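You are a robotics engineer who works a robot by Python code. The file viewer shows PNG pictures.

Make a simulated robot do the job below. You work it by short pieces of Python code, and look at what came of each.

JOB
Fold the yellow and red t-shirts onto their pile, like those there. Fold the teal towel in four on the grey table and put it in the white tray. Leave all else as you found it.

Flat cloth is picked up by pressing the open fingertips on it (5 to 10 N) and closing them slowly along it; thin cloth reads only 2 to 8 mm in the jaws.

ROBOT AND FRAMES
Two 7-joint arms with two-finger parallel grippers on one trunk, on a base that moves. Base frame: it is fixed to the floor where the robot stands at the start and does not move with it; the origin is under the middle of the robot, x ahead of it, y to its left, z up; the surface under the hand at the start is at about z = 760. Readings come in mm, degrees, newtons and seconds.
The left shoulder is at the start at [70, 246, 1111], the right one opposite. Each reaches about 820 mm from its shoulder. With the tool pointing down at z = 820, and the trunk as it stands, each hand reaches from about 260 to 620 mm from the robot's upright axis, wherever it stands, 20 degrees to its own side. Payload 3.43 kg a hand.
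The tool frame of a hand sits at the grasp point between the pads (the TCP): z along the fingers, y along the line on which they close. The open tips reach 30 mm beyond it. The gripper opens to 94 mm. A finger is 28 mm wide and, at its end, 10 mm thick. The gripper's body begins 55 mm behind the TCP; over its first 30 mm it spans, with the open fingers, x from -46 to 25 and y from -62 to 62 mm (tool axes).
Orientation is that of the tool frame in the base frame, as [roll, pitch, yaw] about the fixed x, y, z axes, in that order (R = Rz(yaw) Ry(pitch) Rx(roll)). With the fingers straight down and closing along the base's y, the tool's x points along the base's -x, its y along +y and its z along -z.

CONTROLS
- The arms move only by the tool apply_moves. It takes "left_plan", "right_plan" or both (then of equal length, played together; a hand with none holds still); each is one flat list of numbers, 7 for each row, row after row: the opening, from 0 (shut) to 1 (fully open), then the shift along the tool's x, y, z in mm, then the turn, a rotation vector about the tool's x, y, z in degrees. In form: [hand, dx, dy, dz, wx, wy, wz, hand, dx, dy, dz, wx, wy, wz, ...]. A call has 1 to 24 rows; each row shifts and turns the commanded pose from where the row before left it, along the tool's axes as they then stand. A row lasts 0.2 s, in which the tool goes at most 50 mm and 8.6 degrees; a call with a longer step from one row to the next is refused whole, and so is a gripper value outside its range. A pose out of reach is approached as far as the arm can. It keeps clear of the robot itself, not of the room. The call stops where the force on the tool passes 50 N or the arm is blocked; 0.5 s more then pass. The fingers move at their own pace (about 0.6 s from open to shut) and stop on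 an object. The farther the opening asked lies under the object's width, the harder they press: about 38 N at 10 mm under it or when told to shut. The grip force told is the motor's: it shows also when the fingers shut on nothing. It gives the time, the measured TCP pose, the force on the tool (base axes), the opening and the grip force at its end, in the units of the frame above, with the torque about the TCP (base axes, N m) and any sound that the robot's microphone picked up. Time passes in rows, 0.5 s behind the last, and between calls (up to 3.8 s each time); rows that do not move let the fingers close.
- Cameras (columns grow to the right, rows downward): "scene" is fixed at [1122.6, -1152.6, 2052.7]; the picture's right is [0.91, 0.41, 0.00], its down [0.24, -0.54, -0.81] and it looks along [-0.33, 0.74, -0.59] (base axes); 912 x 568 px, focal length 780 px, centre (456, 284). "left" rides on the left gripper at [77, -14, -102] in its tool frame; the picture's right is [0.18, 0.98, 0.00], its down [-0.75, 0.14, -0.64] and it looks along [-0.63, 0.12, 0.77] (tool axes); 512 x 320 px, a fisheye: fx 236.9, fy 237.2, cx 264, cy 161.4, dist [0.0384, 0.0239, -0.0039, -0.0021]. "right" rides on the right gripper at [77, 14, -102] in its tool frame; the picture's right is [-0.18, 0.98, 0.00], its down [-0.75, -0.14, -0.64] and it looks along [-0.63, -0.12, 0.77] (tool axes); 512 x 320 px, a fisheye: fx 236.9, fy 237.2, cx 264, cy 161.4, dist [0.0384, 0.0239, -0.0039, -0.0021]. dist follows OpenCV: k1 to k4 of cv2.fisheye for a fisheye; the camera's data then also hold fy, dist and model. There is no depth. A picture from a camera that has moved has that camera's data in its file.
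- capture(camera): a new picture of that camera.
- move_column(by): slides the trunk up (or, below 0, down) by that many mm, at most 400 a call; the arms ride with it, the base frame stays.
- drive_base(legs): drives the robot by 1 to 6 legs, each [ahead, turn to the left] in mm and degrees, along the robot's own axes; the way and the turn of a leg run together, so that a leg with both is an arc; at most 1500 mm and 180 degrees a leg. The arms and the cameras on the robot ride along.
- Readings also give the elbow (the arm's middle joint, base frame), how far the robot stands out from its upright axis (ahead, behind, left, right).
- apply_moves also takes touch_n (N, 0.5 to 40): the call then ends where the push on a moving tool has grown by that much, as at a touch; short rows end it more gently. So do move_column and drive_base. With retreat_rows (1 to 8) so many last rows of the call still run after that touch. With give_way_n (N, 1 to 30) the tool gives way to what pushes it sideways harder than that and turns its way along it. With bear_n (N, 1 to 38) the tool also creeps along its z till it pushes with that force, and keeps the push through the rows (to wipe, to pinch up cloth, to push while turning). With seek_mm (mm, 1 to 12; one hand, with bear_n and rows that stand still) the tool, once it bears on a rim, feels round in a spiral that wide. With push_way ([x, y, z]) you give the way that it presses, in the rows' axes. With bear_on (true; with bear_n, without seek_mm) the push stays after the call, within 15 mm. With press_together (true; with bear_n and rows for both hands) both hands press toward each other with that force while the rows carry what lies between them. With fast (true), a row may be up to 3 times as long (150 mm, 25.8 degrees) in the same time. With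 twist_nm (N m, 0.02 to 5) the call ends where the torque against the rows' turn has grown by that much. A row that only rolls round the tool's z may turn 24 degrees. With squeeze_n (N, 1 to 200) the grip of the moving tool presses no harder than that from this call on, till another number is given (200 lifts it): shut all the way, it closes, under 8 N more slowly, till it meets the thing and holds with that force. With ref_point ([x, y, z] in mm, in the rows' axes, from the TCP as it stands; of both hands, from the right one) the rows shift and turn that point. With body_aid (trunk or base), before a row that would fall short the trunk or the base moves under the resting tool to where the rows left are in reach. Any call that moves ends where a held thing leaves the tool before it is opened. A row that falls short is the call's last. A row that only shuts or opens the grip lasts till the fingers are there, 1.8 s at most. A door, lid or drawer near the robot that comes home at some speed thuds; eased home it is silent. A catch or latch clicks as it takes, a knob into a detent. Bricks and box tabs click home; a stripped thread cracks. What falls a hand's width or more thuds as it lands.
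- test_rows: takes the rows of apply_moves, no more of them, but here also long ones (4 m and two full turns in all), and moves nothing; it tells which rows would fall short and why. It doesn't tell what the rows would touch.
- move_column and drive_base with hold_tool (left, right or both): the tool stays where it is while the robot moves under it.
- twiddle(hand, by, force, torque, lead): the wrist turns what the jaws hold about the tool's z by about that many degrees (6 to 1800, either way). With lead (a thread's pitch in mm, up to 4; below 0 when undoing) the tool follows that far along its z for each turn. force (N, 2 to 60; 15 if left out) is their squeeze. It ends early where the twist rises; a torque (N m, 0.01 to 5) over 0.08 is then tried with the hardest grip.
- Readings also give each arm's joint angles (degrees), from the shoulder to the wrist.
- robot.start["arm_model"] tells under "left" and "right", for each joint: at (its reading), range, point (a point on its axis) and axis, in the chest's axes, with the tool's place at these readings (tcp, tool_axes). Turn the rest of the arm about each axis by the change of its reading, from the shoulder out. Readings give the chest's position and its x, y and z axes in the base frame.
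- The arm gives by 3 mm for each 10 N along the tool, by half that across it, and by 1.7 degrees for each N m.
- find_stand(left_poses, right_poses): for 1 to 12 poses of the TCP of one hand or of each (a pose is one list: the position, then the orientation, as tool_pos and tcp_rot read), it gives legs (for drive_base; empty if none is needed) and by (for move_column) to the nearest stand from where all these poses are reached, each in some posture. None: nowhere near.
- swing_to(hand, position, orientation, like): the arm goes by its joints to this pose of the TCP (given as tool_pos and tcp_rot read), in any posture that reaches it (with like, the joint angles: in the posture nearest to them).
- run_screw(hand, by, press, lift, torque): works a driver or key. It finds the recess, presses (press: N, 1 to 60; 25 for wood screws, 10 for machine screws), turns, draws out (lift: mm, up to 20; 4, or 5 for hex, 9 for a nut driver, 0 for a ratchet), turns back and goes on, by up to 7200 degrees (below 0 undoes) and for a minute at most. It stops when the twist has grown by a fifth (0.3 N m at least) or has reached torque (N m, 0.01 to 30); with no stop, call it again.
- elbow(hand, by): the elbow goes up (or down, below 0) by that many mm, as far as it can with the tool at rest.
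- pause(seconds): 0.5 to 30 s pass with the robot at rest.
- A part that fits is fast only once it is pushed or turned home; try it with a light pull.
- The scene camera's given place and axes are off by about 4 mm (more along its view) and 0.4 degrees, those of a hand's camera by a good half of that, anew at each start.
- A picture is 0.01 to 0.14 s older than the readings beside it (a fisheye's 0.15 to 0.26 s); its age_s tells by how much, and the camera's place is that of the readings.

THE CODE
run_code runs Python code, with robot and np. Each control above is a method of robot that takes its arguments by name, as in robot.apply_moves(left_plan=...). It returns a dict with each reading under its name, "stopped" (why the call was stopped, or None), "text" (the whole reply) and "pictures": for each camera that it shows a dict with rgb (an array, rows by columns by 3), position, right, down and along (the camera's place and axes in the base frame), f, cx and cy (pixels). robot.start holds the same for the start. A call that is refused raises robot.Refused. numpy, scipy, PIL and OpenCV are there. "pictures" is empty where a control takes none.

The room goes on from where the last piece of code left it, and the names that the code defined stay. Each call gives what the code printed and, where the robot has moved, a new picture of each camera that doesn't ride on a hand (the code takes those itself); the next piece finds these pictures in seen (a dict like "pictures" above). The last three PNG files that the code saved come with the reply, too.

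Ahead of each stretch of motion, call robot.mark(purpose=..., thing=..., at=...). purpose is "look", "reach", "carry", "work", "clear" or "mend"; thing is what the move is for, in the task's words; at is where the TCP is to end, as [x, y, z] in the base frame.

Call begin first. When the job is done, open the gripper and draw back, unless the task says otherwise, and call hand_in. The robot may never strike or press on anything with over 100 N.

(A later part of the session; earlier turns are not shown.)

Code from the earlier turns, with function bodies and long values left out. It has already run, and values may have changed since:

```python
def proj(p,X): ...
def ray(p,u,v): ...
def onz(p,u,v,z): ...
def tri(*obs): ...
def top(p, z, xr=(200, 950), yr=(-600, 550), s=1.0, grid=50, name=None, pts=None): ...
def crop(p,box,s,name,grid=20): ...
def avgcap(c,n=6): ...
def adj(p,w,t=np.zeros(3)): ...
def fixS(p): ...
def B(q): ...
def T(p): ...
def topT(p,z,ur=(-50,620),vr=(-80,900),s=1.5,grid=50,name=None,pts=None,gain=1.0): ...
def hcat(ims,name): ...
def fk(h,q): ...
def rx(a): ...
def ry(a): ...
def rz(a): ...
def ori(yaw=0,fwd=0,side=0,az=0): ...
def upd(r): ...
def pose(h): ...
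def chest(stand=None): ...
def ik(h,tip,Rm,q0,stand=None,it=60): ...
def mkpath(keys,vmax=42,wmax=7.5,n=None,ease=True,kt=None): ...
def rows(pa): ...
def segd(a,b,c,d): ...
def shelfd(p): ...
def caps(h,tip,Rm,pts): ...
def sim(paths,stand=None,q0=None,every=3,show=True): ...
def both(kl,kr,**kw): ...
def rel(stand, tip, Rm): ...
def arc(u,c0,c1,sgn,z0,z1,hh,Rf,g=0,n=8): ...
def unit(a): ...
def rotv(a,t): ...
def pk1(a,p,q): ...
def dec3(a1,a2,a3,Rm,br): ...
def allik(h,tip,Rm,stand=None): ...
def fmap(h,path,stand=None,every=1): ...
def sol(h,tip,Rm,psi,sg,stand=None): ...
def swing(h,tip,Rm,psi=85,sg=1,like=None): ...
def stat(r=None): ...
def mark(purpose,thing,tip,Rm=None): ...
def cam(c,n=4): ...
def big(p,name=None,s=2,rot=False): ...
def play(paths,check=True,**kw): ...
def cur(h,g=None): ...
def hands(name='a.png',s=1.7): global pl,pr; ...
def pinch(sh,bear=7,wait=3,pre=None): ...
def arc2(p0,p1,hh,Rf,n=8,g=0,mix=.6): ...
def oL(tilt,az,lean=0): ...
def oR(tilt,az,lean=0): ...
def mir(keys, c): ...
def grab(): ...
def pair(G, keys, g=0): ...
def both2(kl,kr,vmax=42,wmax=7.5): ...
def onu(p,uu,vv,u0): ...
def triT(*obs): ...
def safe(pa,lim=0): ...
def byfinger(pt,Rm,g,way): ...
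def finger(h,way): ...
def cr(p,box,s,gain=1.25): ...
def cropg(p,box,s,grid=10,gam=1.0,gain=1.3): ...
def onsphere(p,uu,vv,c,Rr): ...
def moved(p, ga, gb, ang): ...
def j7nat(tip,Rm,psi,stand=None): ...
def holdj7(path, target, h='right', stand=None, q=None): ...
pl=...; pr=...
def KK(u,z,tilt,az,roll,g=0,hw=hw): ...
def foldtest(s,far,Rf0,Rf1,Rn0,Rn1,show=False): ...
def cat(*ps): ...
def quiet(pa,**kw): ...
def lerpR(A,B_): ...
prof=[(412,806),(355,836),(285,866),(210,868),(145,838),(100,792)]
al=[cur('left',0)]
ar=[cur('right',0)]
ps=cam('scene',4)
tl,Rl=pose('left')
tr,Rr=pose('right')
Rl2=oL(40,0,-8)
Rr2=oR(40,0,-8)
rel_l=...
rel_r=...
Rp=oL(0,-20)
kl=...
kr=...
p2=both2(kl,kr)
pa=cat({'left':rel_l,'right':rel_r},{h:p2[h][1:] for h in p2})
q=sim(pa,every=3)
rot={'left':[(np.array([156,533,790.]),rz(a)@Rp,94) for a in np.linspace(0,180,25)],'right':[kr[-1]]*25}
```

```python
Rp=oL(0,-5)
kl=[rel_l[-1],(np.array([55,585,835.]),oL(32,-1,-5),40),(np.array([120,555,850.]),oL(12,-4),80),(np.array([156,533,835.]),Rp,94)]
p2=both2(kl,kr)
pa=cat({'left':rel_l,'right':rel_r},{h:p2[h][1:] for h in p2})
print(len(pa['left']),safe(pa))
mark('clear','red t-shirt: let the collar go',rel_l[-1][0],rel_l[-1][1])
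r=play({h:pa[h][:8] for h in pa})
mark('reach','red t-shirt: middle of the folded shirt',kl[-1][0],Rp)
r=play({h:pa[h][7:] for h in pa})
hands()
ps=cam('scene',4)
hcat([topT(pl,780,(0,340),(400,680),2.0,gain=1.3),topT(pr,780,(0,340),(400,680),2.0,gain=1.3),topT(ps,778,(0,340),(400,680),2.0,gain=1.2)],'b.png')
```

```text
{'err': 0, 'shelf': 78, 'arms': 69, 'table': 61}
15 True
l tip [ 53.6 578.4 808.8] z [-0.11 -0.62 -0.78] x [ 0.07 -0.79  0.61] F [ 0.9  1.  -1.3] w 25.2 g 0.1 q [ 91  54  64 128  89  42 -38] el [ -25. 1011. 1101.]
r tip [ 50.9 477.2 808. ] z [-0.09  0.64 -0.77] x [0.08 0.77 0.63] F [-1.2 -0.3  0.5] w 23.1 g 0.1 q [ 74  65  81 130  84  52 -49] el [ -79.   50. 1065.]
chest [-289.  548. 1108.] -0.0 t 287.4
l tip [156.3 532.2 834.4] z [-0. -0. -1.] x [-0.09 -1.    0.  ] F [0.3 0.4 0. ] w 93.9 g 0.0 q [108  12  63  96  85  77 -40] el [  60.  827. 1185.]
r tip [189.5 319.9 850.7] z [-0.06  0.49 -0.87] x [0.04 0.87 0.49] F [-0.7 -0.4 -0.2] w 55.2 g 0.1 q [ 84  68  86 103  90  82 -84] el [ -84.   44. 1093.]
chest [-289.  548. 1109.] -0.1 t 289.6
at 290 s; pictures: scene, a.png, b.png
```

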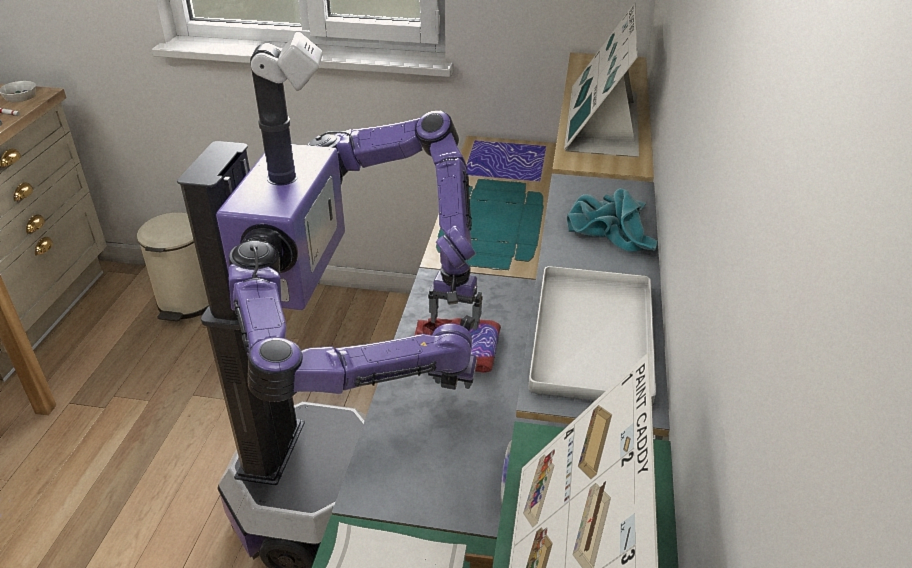

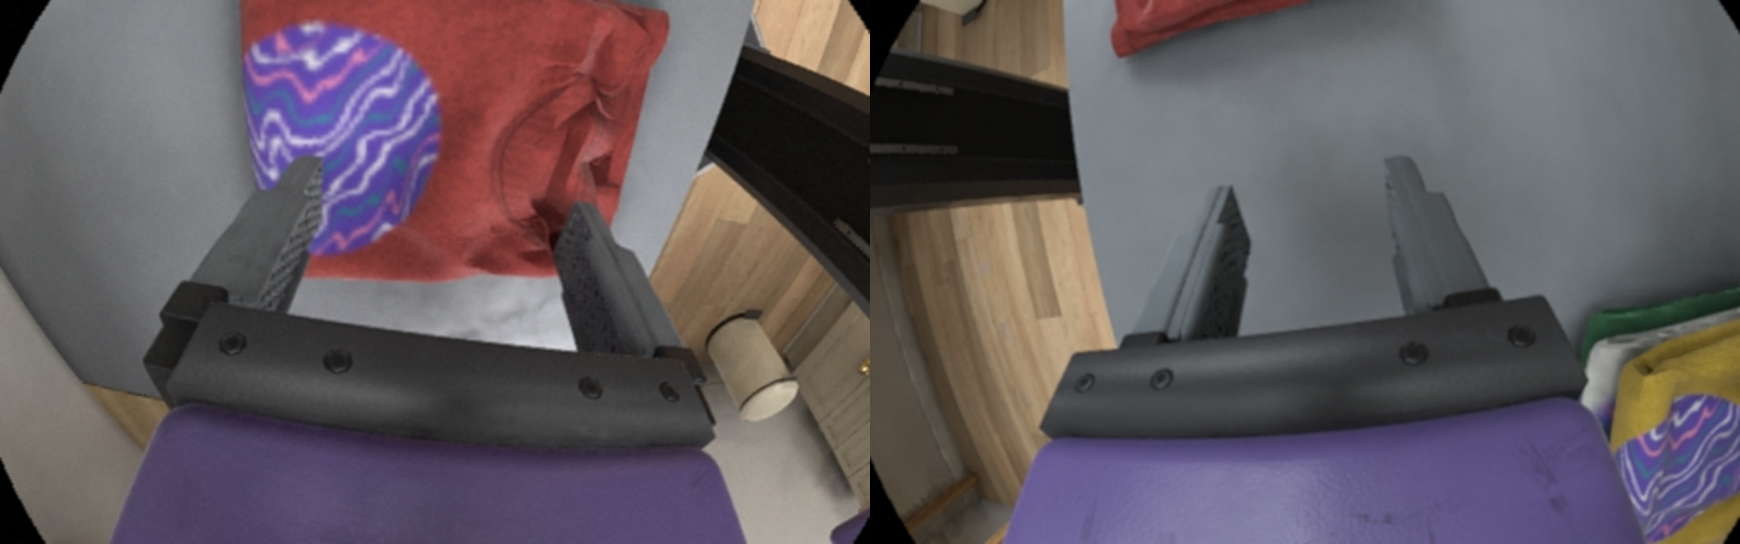

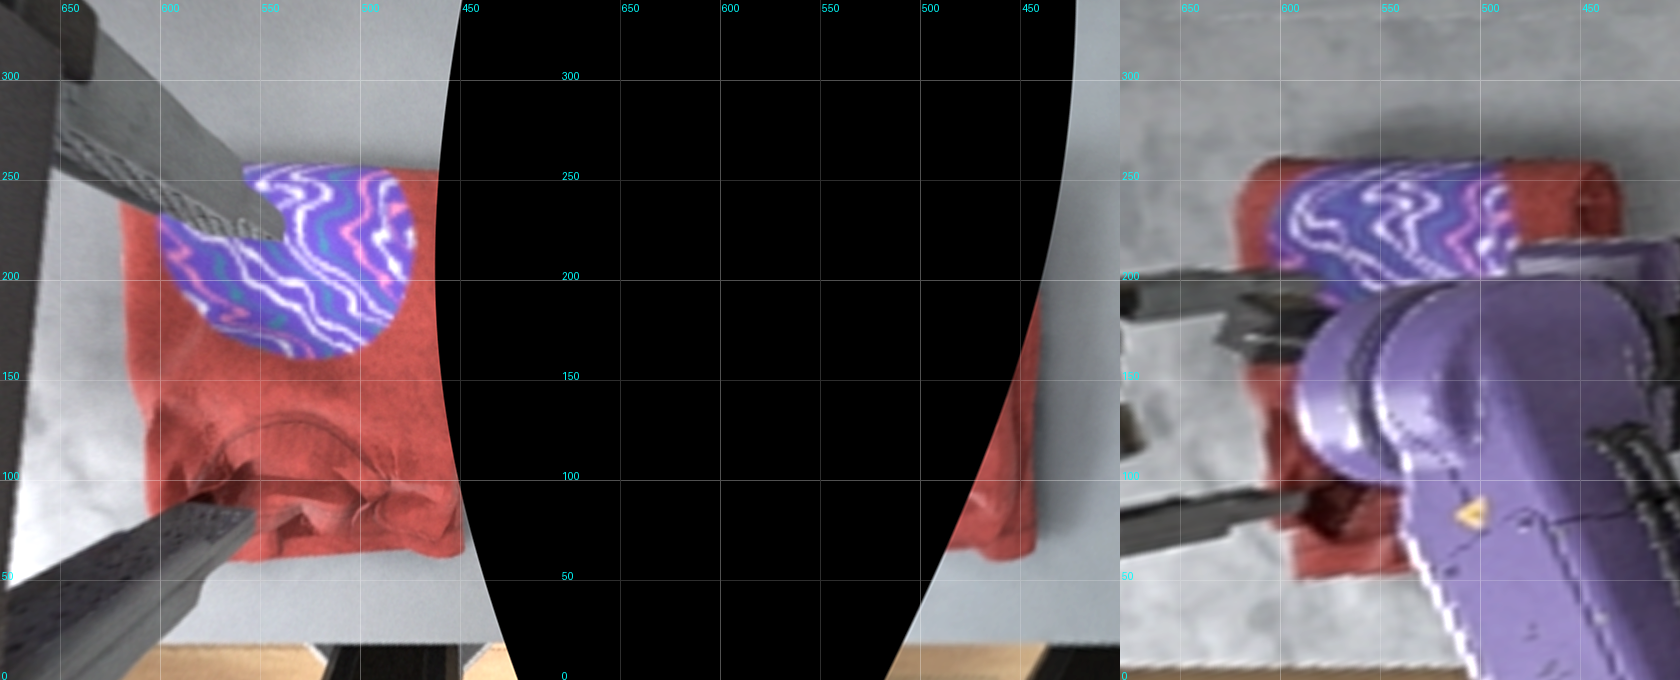

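```python
pl=cam('left',8)
cropg(pl,(250,0,410,180),6,20,gain=1.4).save('b.png') if hasattr(cropg(pl,(250,0,410,180),6,20,gain=1.4),'save') else None
cr(ps,(405,305,505,375),9).save('s.png')
```

```text
at 290 s; pictures: b.png, s.png
```

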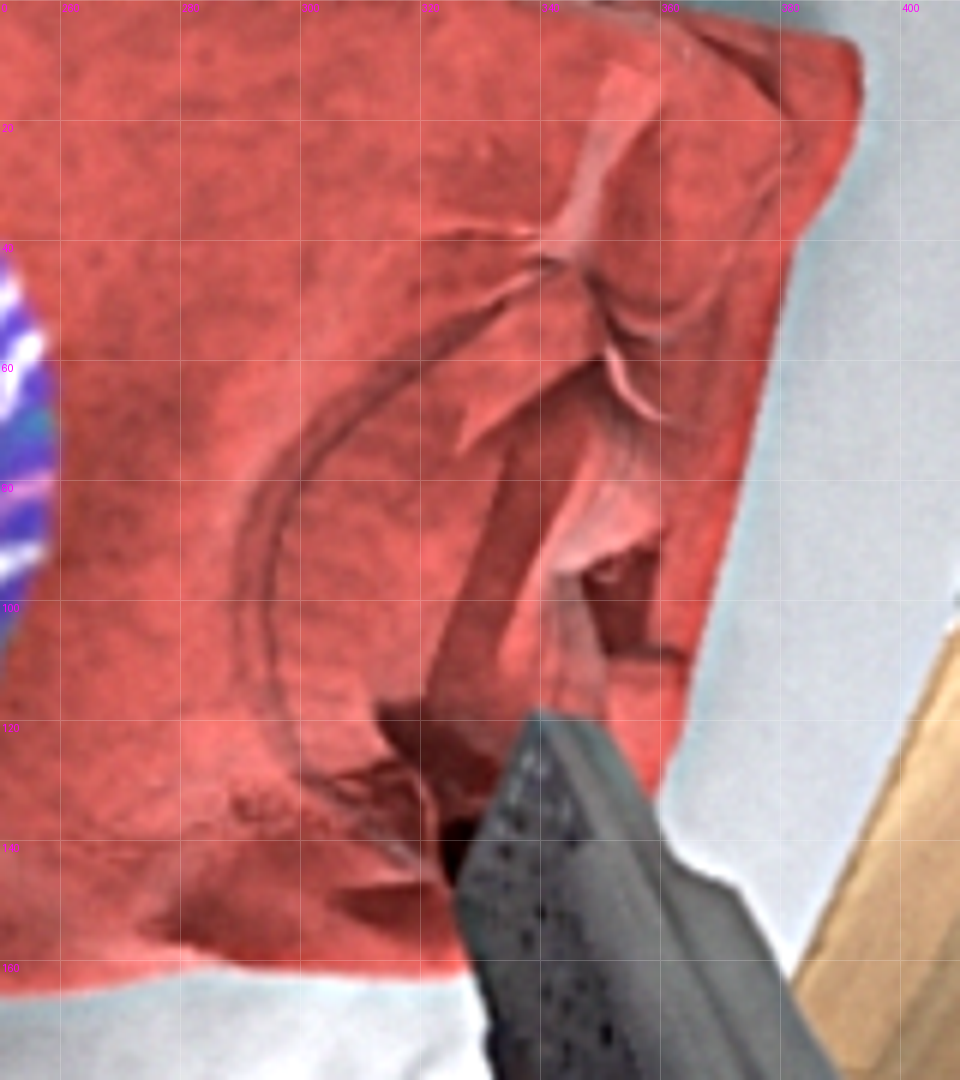

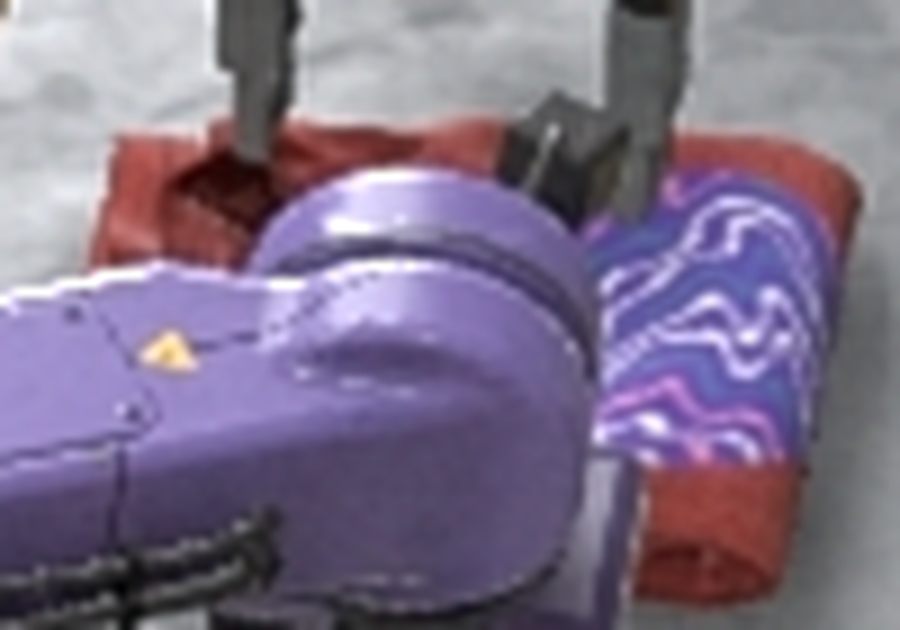

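```python
tp=np.array([164,533,788.])
pa={'left':mkpath([cur('left',94),(tp,Rp,94)],vmax=22)}
mark('reach','red t-shirt: middle of the folded shirt',tp,Rp)
r=play(pa)
mark('work','red t-shirt: turn the folded shirt half round',tp,Rp)
st=np.array([4,8,12]+[13.2]*10+[12,8,4]); st=st*180/st.sum()
rows_=[1,0,0,0,0,0,0]*5
for a in st: rows_+=[1,0,0,0,0,0,-float(a)]
print(robot.test_rows(left_plan=rows_)['text'][:300])
r=upd(robot.apply_moves(left_plan=rows_,bear_n=4)); stat(r); print(r['stopped'])
hands()
```

```text
l tip [163.7 533.4 788.4] z [ 0. -0. -1.] x [-0.09 -1.   -0.  ] F [0.1 0.1 0.5] w 93.9 g 0.0 q [103  10  60  93  82  73 -38] el [  67.  818. 1159.]
r tip [189.5 320.  850.9] z [-0.06  0.49 -0.87] x [0.04 0.87 0.49] F [-0.9 -0.6  0. ] w 55.2 g 0.0 q [ 84  68  86 103  90  82 -84] el [ -84.   44. 1093.]
chest [-289.  548. 1109.] -0.0 t 290.6
every row is in reach
l tip [164.2 533.3 771.4] z [ 0.    0.01 -1.  ] x [0.08 1.   0.01] F [ 0.4 -0.6  2. ] w 93.9 g 0.0 q [ 92  13  69  92  68  82 140] el [  70.  833. 1110.]
r tip [189.3 320.1 850.9] z [-0.06  0.49 -0.87] x [0.04 0.87 0.49] F [-0.9 -0.6  0. ] w 55.2 g 0.0 q [ 84  68  86 103  90  82 -84] el [ -84.   44. 1093.]
chest [-289.  548. 1109.] -0.1 t 295.5
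None
at 296 s; pictures: scene, a.png
```

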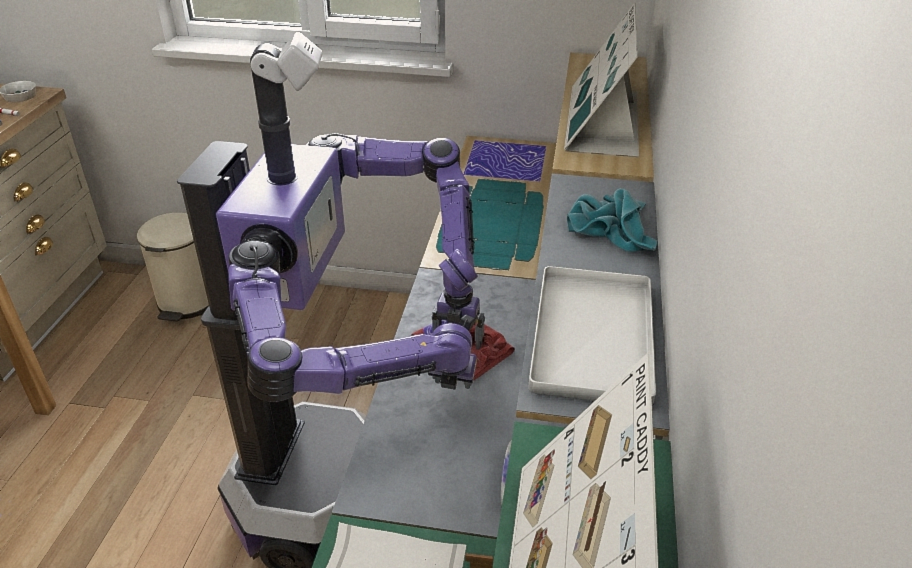

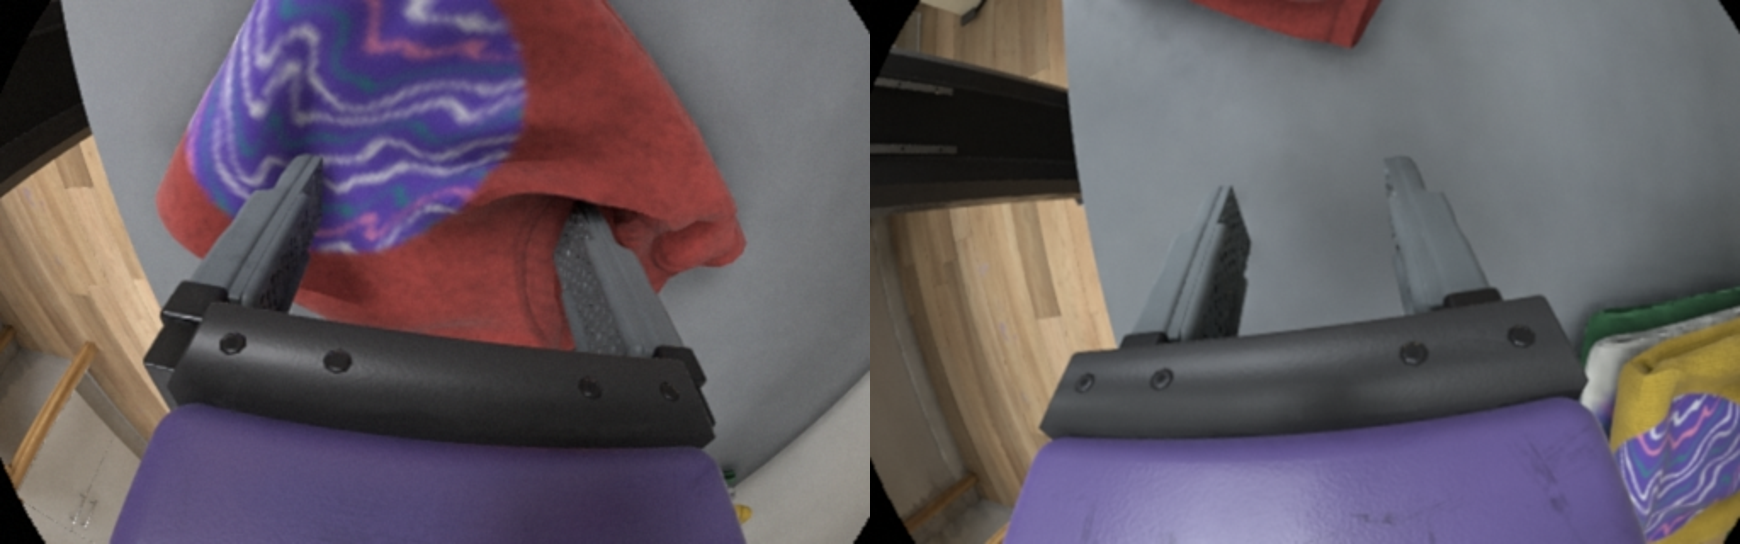

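```python
pl=cam('left',6); pr=cam('right',6); ps=cam('scene',6)
hcat([topT(pl,782,(0,340),(380,700),2.0,gain=1.3),topT(pr,775,(0,340),(380,700),2.0,gain=1.3),topT(ps,775,(0,340),(380,700),2.0,gain=1.2)],'b.png')
cr(ps,(405,300,525,390),9).save('s.png')
```

```text
at 296 s; pictures: b.png, s.png
```

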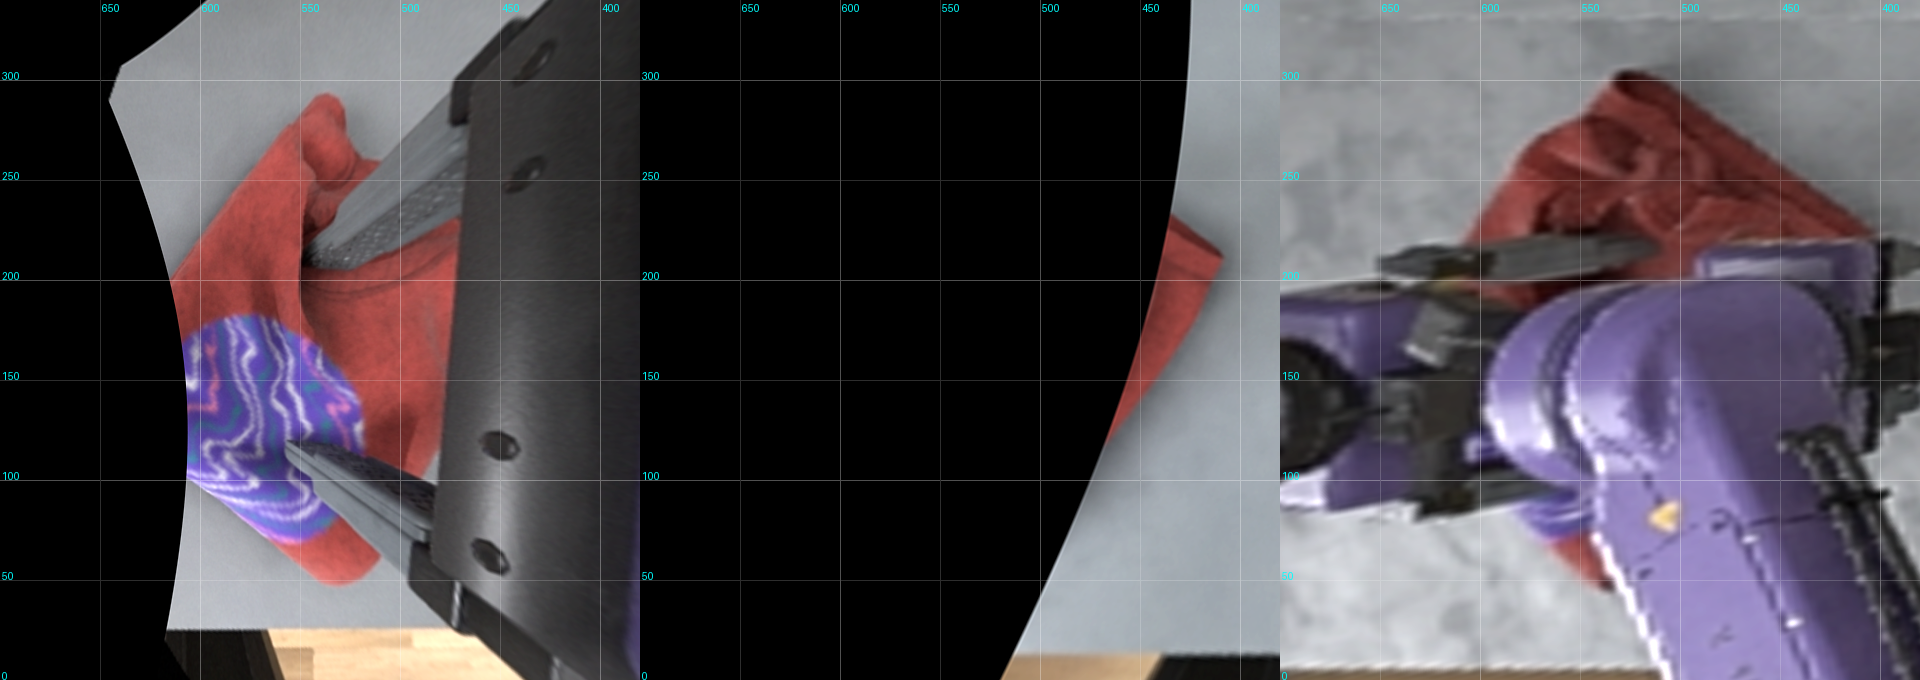

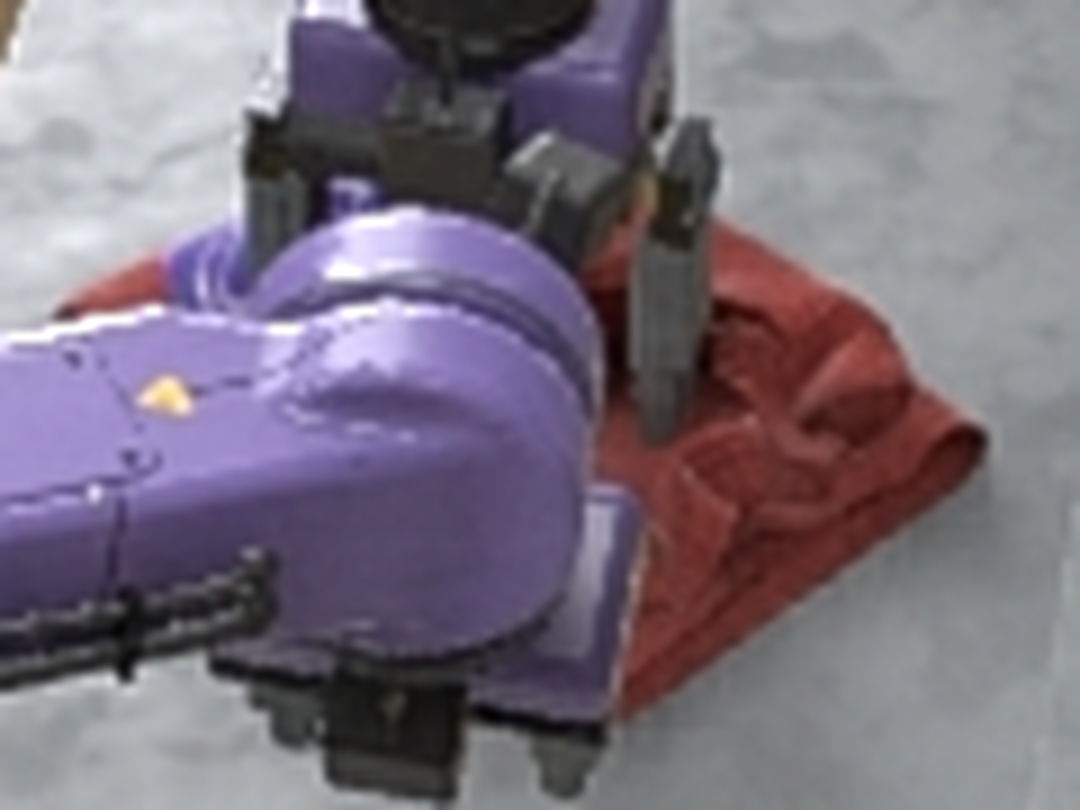

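```python
tl,Rl=pose('left')
kl=[cur('left',94),(tl+[0,0,45],rz(-8)@Rl,94),(np.array([170,560,858.]),oL(4,75),70),(np.array([205,575,865.]),oL(22,-20,0),56)]
kr=[cur('right',55),(np.array([188,325,851.]),oR(30,3,-4),54),(np.array([175,360,855.]),oR(30,20,-4),54),(np.array([165,392,858.]),oR(30,34,-4),54)]
pa=both2(kl,kr,wmax=8.2); print(len(pa['left']),safe(pa)); q=sim(pa,every=5)
```

```text
{'err': 0, 'shelf': 43, 'arms': 120, 'table': 66}
26 True
 0 l e0 q[ 92  13  69  92  68  82 140] el[  69  832 1110] sh132 | r e0 q[ 84  68  86 103  90  82 -84] el[ -84   44 1093] sh78 | arms 123
 5 l e0 q[102  15  70  96  74  86 104] el[  64  841 1158] sh118 | r e0 q[ 83  70  87 108  89  75 -71] el[ -93   40 1092] sh98 | arms 120
10 l e0 q[106  18  68 100  76  83  63] el[  56  857 1178] sh119 | r e0 q[ 83  71  87 114  86  70 -56] el[-100   37 1092] sh118 | arms 129
15 l e0 q[108  24  67 105  78  76  22] el[  47  887 1181] sh113 | r e0 q[ 83  72  87 119  81  66 -42] el[-103   35 1092] sh136 | arms 147
20 l e0 q[104  31  69 103  86  69 -29] el[  37  920 1162] sh90 | r e0 q[ 83  72  87 123  75  63 -29] el[-101   36 1092] sh148 | arms 128
25 l e0 q[100  31  72  93  96  75 -78] el[  42  918 1144] sh43 | r e0 q[ 82  71  87 126  70  62 -18] el[ -98   37 1091] sh152 | arms 129
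{'err': 0, 'shelf': 43, 'arms': 120, 'table': 66}
at 296 s; pictures: none, as the robot has not moved
```

```python
mark('reach','red t-shirt: collar end of the folded shirt',kl[-1][0],kl[-1][1])
r=play({h:pa[h][:14] for h in pa})
r=play({h:pa[h][13:] for h in pa})
hands()
ps=cam('scene',4)
hcat([topT(pl,780,(0,340),(380,700),2.0,gain=1.3),topT(pr,780,(0,340),(380,700),2.0,gain=1.3),topT(ps,775,(0,340),(380,700),2.0,gain=1.2)],'b.png')
```

```text
l tip [170.3 560.3 857. ] z [ 0.07 -0.03 -1.  ] x [ 0.95 -0.29  0.07] F [ 0.2 -0.6 -0.1] w 69.9 g 0.1 q [108  20  67 102  76  80  38] el [  53.  868. 1183.]
r tip [175.2 360.4 854.7] z [ 0.12  0.49 -0.86] x [0.33 0.8  0.5 ] F [-0.5 -0.2  0.1] w 55.2 g 0.1 q [ 83  72  87 117  83  67 -48] el [-102.   35. 1093.]
chest [-289.  548. 1109.] -0.1 t 298.8
l tip [204.7 575.2 863.5] z [-0.13 -0.36 -0.93] x [-0.32 -0.87  0.38] F [ 0.4  0.3 -0.1] w 57.0 g 0.1 q [ 99  31  72  93  96  74 -78] el [  41.  919. 1142.]
r tip [164.9 391.6 857.2] z [ 0.23  0.45 -0.86] x [0.51 0.7  0.5 ] F [-0.6 -0.8 -0.1] w 55.2 g 0.1 q [ 84  71  86 126  71  62 -19] el [ -99.   37. 1093.]
chest [-289.  548. 1109.] -0.1 t 301.7
at 302 s; pictures: scene, a.png, b.png
```

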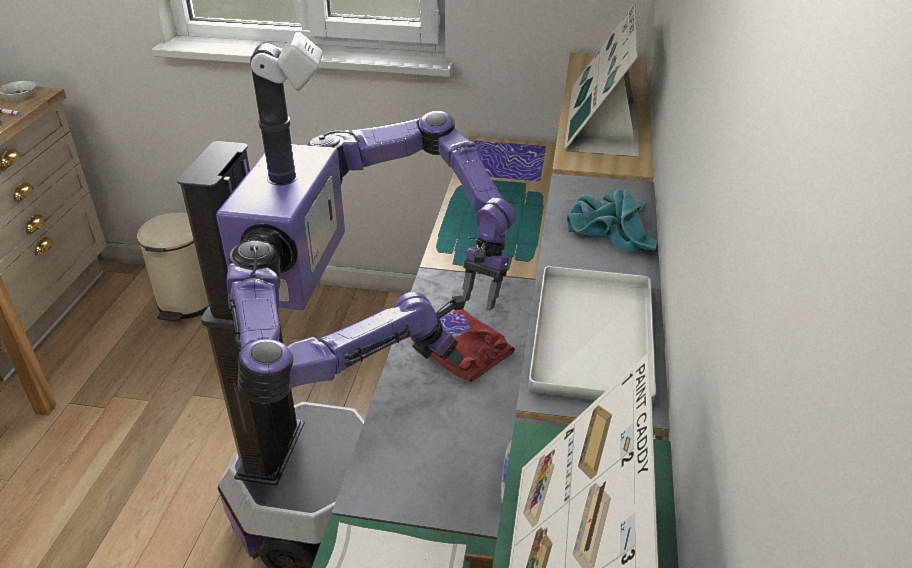

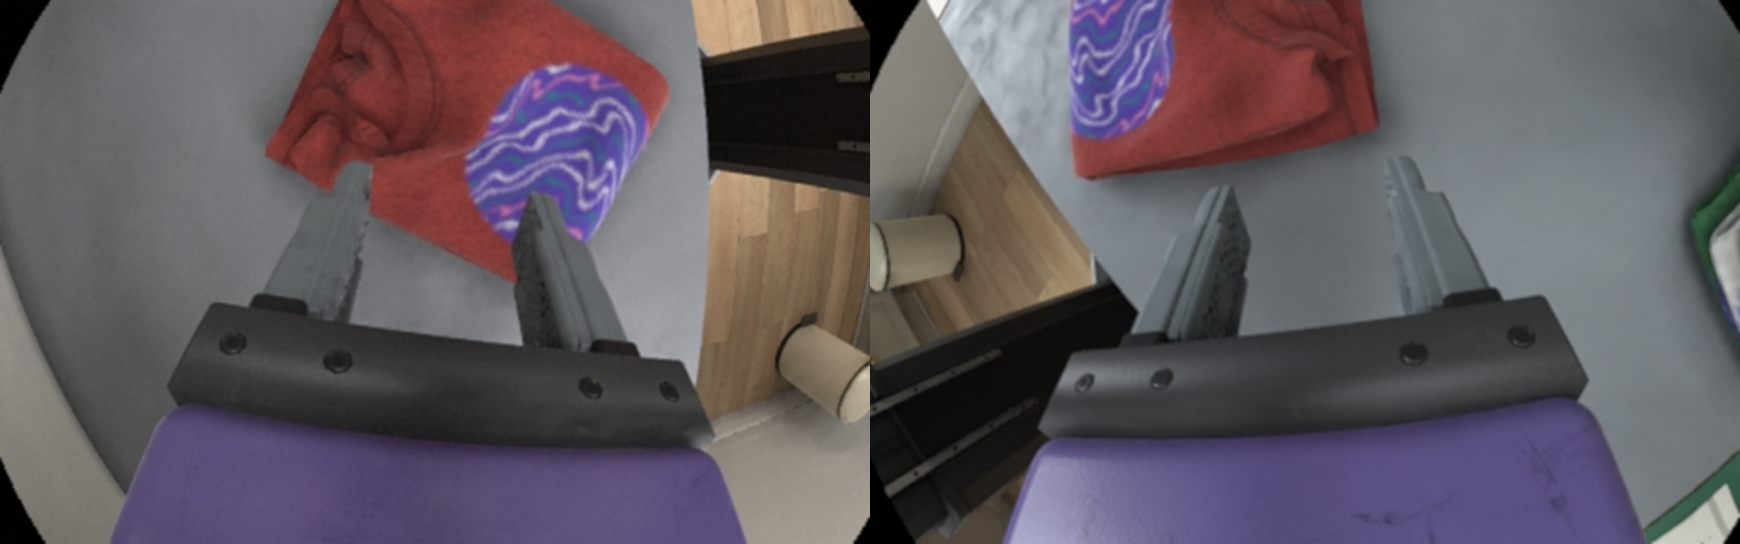

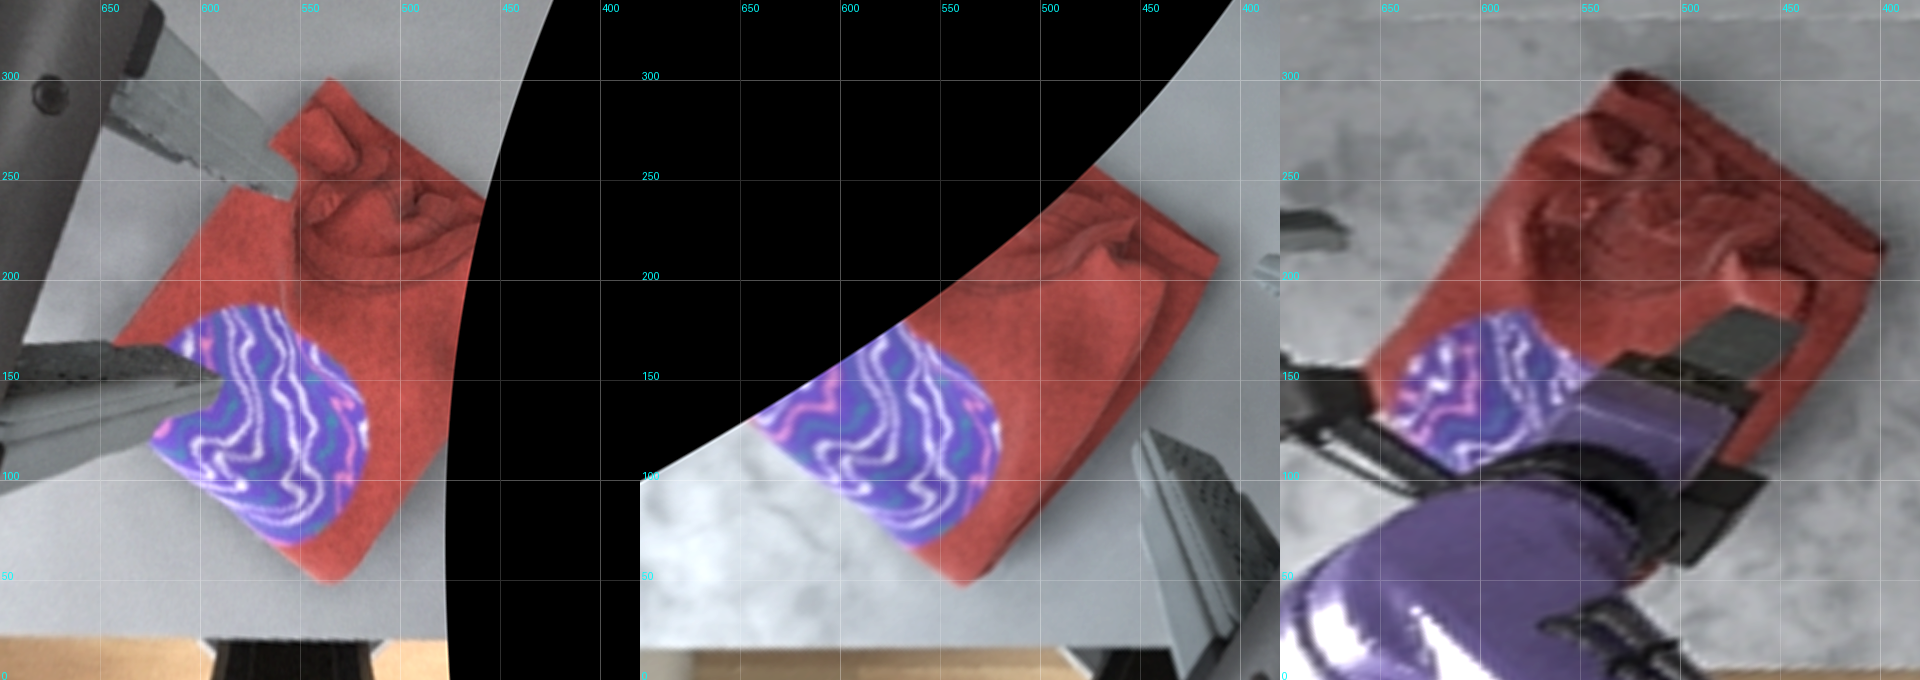

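```python
pl=cam('left',8); pr=cam('right',8)
a_=cropg(pl,(140,0,300,130),6,20,gain=1.5); b_=cropg(pr,(180,0,320,130),6,20,gain=1.5)
hcat([a_,b_],'b.png')
cr(cam('scene',8),(430,300,525,390),10).save('s.png')
```

```text
at 302 s; pictures: b.png, s.png
```

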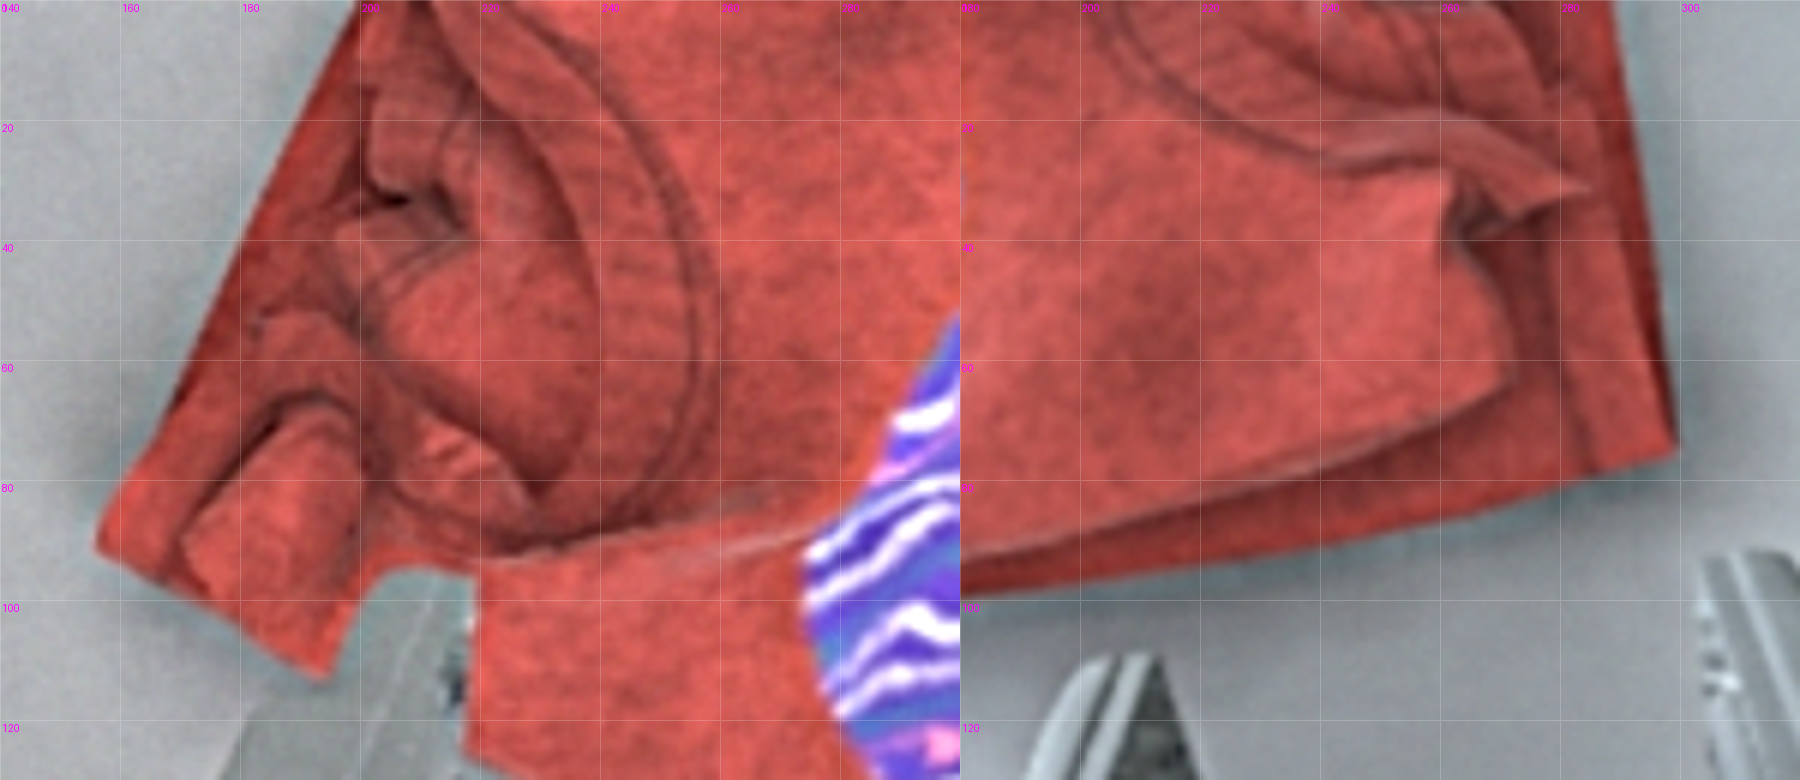

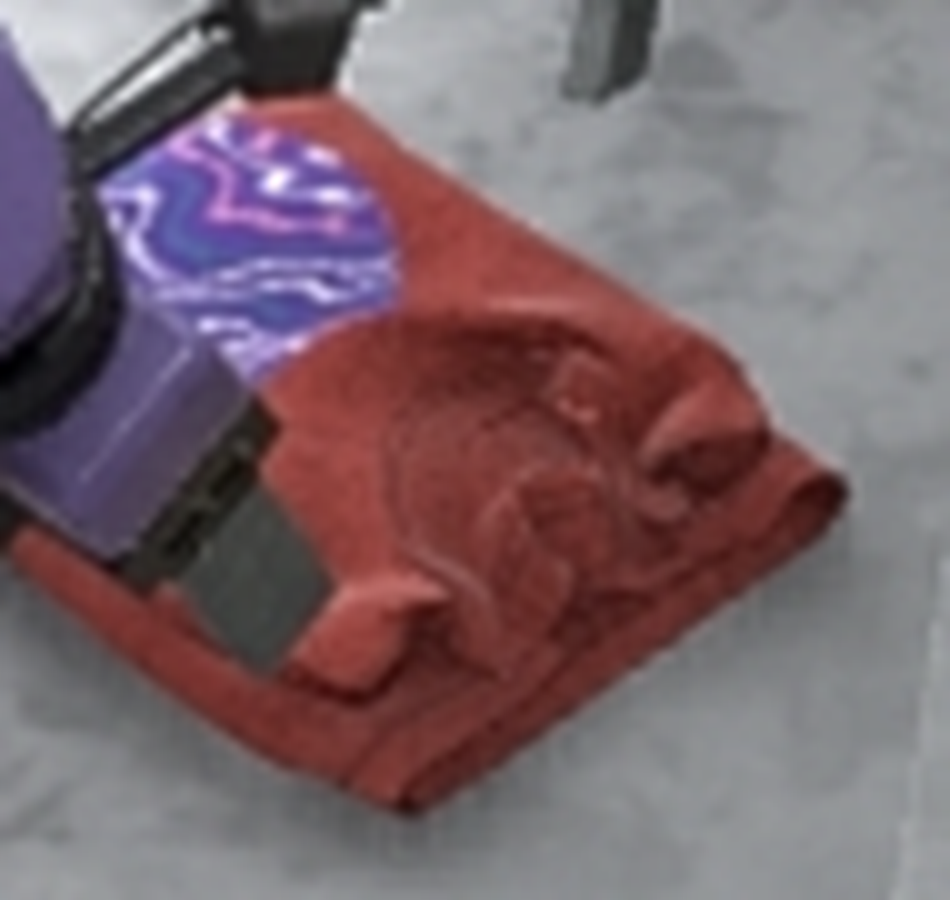

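```python
H=np.array([257,473,0.]); th=np.radians(35.5)
av=np.array([np.cos(th),-np.sin(th),0]); bv=np.array([np.sin(th),np.cos(th),0])
def bp(a,b,z): return H+av*a+bv*b+np.array([0,0,z])
RLb=rz(-35.5)@oL(30,0,-4); RRb=rz(-35.5)@oR(28,0,6)
g=46
kl=[cur('left',57),(bp(-36,66,815),RLb,g),(bp(-33,49,782),RLb,g)]
kr=[cur('right',55),(bp(-33,-60,832),RRb,g),(bp(-31,-42,806),RRb,g)]
pa=both2(kl,kr,vmax=28); print(len(pa['left']),safe(pa)); q=sim(pa,every=2)
```

```text
{'err': 0, 'shelf': -14, 'arms': 48, 'table': 63}
7 False
 0 l e0 q[ 99  31  72  93  96  74 -78] el[  42  919 1142] sh44 | r e0 q[ 83  71  86 126  71  62 -19] el[ -99   37 1093] sh153 | arms 130
 2 l e0 q[ 95  23  73  75 100  81 -96] el[  59  880 1123] sh-5 | r e0 q[ 84  65  85 125  62  63 -11] el[ -71   52 1091] sh150 | arms 106
 4 l e0 q[  87    9   72   49  104   93 -121] el[  71  809 1087] sh5 | r e0 q[ 83  55  82 122  48  64   0] el[ -32   80 1083] sh153 | arms 75
 6 l e0 q[  84    6   71   47  104   90 -120] el[  70  797 1070] sh35 | r e0 q[ 81  51  81 118  46  62   1] el[ -19   93 1072] sh158 | arms 48
{'err': 0, 'shelf': -14, 'arms': 48, 'table': 63}
at 302 s; pictures: none, as the robot has not moved
```

```python
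RLb=rz(-27)@oL(31,0,-4)
kl=[cur('left',57),(np.array([228,562,822.]),rz(-24)@oL(28,0,-2),g),(bp(-36,58,803),RLb,g),(bp(-33,49,782),RLb,g)]
kr=[cur('right',55),(bp(-35,-85,845),rz(-35)@oR(29,0,0),50),(bp(-33,-62,828),RRb,g),(bp(-31,-46,808),RRb,g)]
pa=both2(kl,kr,vmax=26); ok=safe(pa); print(len(pa['left']),ok)
if ok:
    mark('reach','red t-shirt: left corner of the collar end',kl[-1][0],RLb)
    r=play(pa)
    cl=-RLb[:,1]*np.sign(RLb[0,1]); cl[2]=0
    print(cl)
    r=pinch({'left':cl*(g-10)/2*0.8},bear=9,wait=4)
    hands()
    hcat([topT(pl,778,(150,340),(380,620),3.0,gain=1.3),topT(pr,778,(150,340),(380,620),3.0,gain=1.3)],'b.png')
```

```text
{'err': 0, 'shelf': 15, 'arms': 58, 'table': 63}
8 True
l tip [258.9 531.9 782.1] z [-0.29 -0.43 -0.86] x [-0.36 -0.78  0.51] F [ 0.2  1.1 -0.2] w 45.9 g 0.0 q [  84   11   74   54  104   83 -108] el [  68.  823. 1070.]
r tip [205.4 453.8 808.2] z [ 0.35  0.33 -0.88] x [0.47 0.75 0.47] F [-1.  -0.4  0.2] w 45.0 g 0.1 q [ 80  52  82 118  46  62   0] el [ -22.   90. 1072.]
chest [-289.  548. 1109.] -0.1 t 303.8
[-0.88883608  0.4528846   0.        ]
l tip [242.1 531.1 773. ] z [-0.29 -0.43 -0.85] x [-0.36 -0.78  0.52] F [ 3.1 -1.   8.4] w 6.9 g 30.6 q [  83   14   74   60  104   80 -104] el [  66.  837. 1066.]
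r tip [205.  453.8 808.5] z [ 0.35  0.33 -0.88] x [0.47 0.75 0.47] F [-1.3 -0.4  0.4] w 45.0 g 0.2 q [ 80  52  82 118  46  62   0] el [ -24.   90. 1072.]
chest [-290.  548. 1109.] -0.1 t 306.5
at 307 s; pictures: scene, a.png, b.png
```

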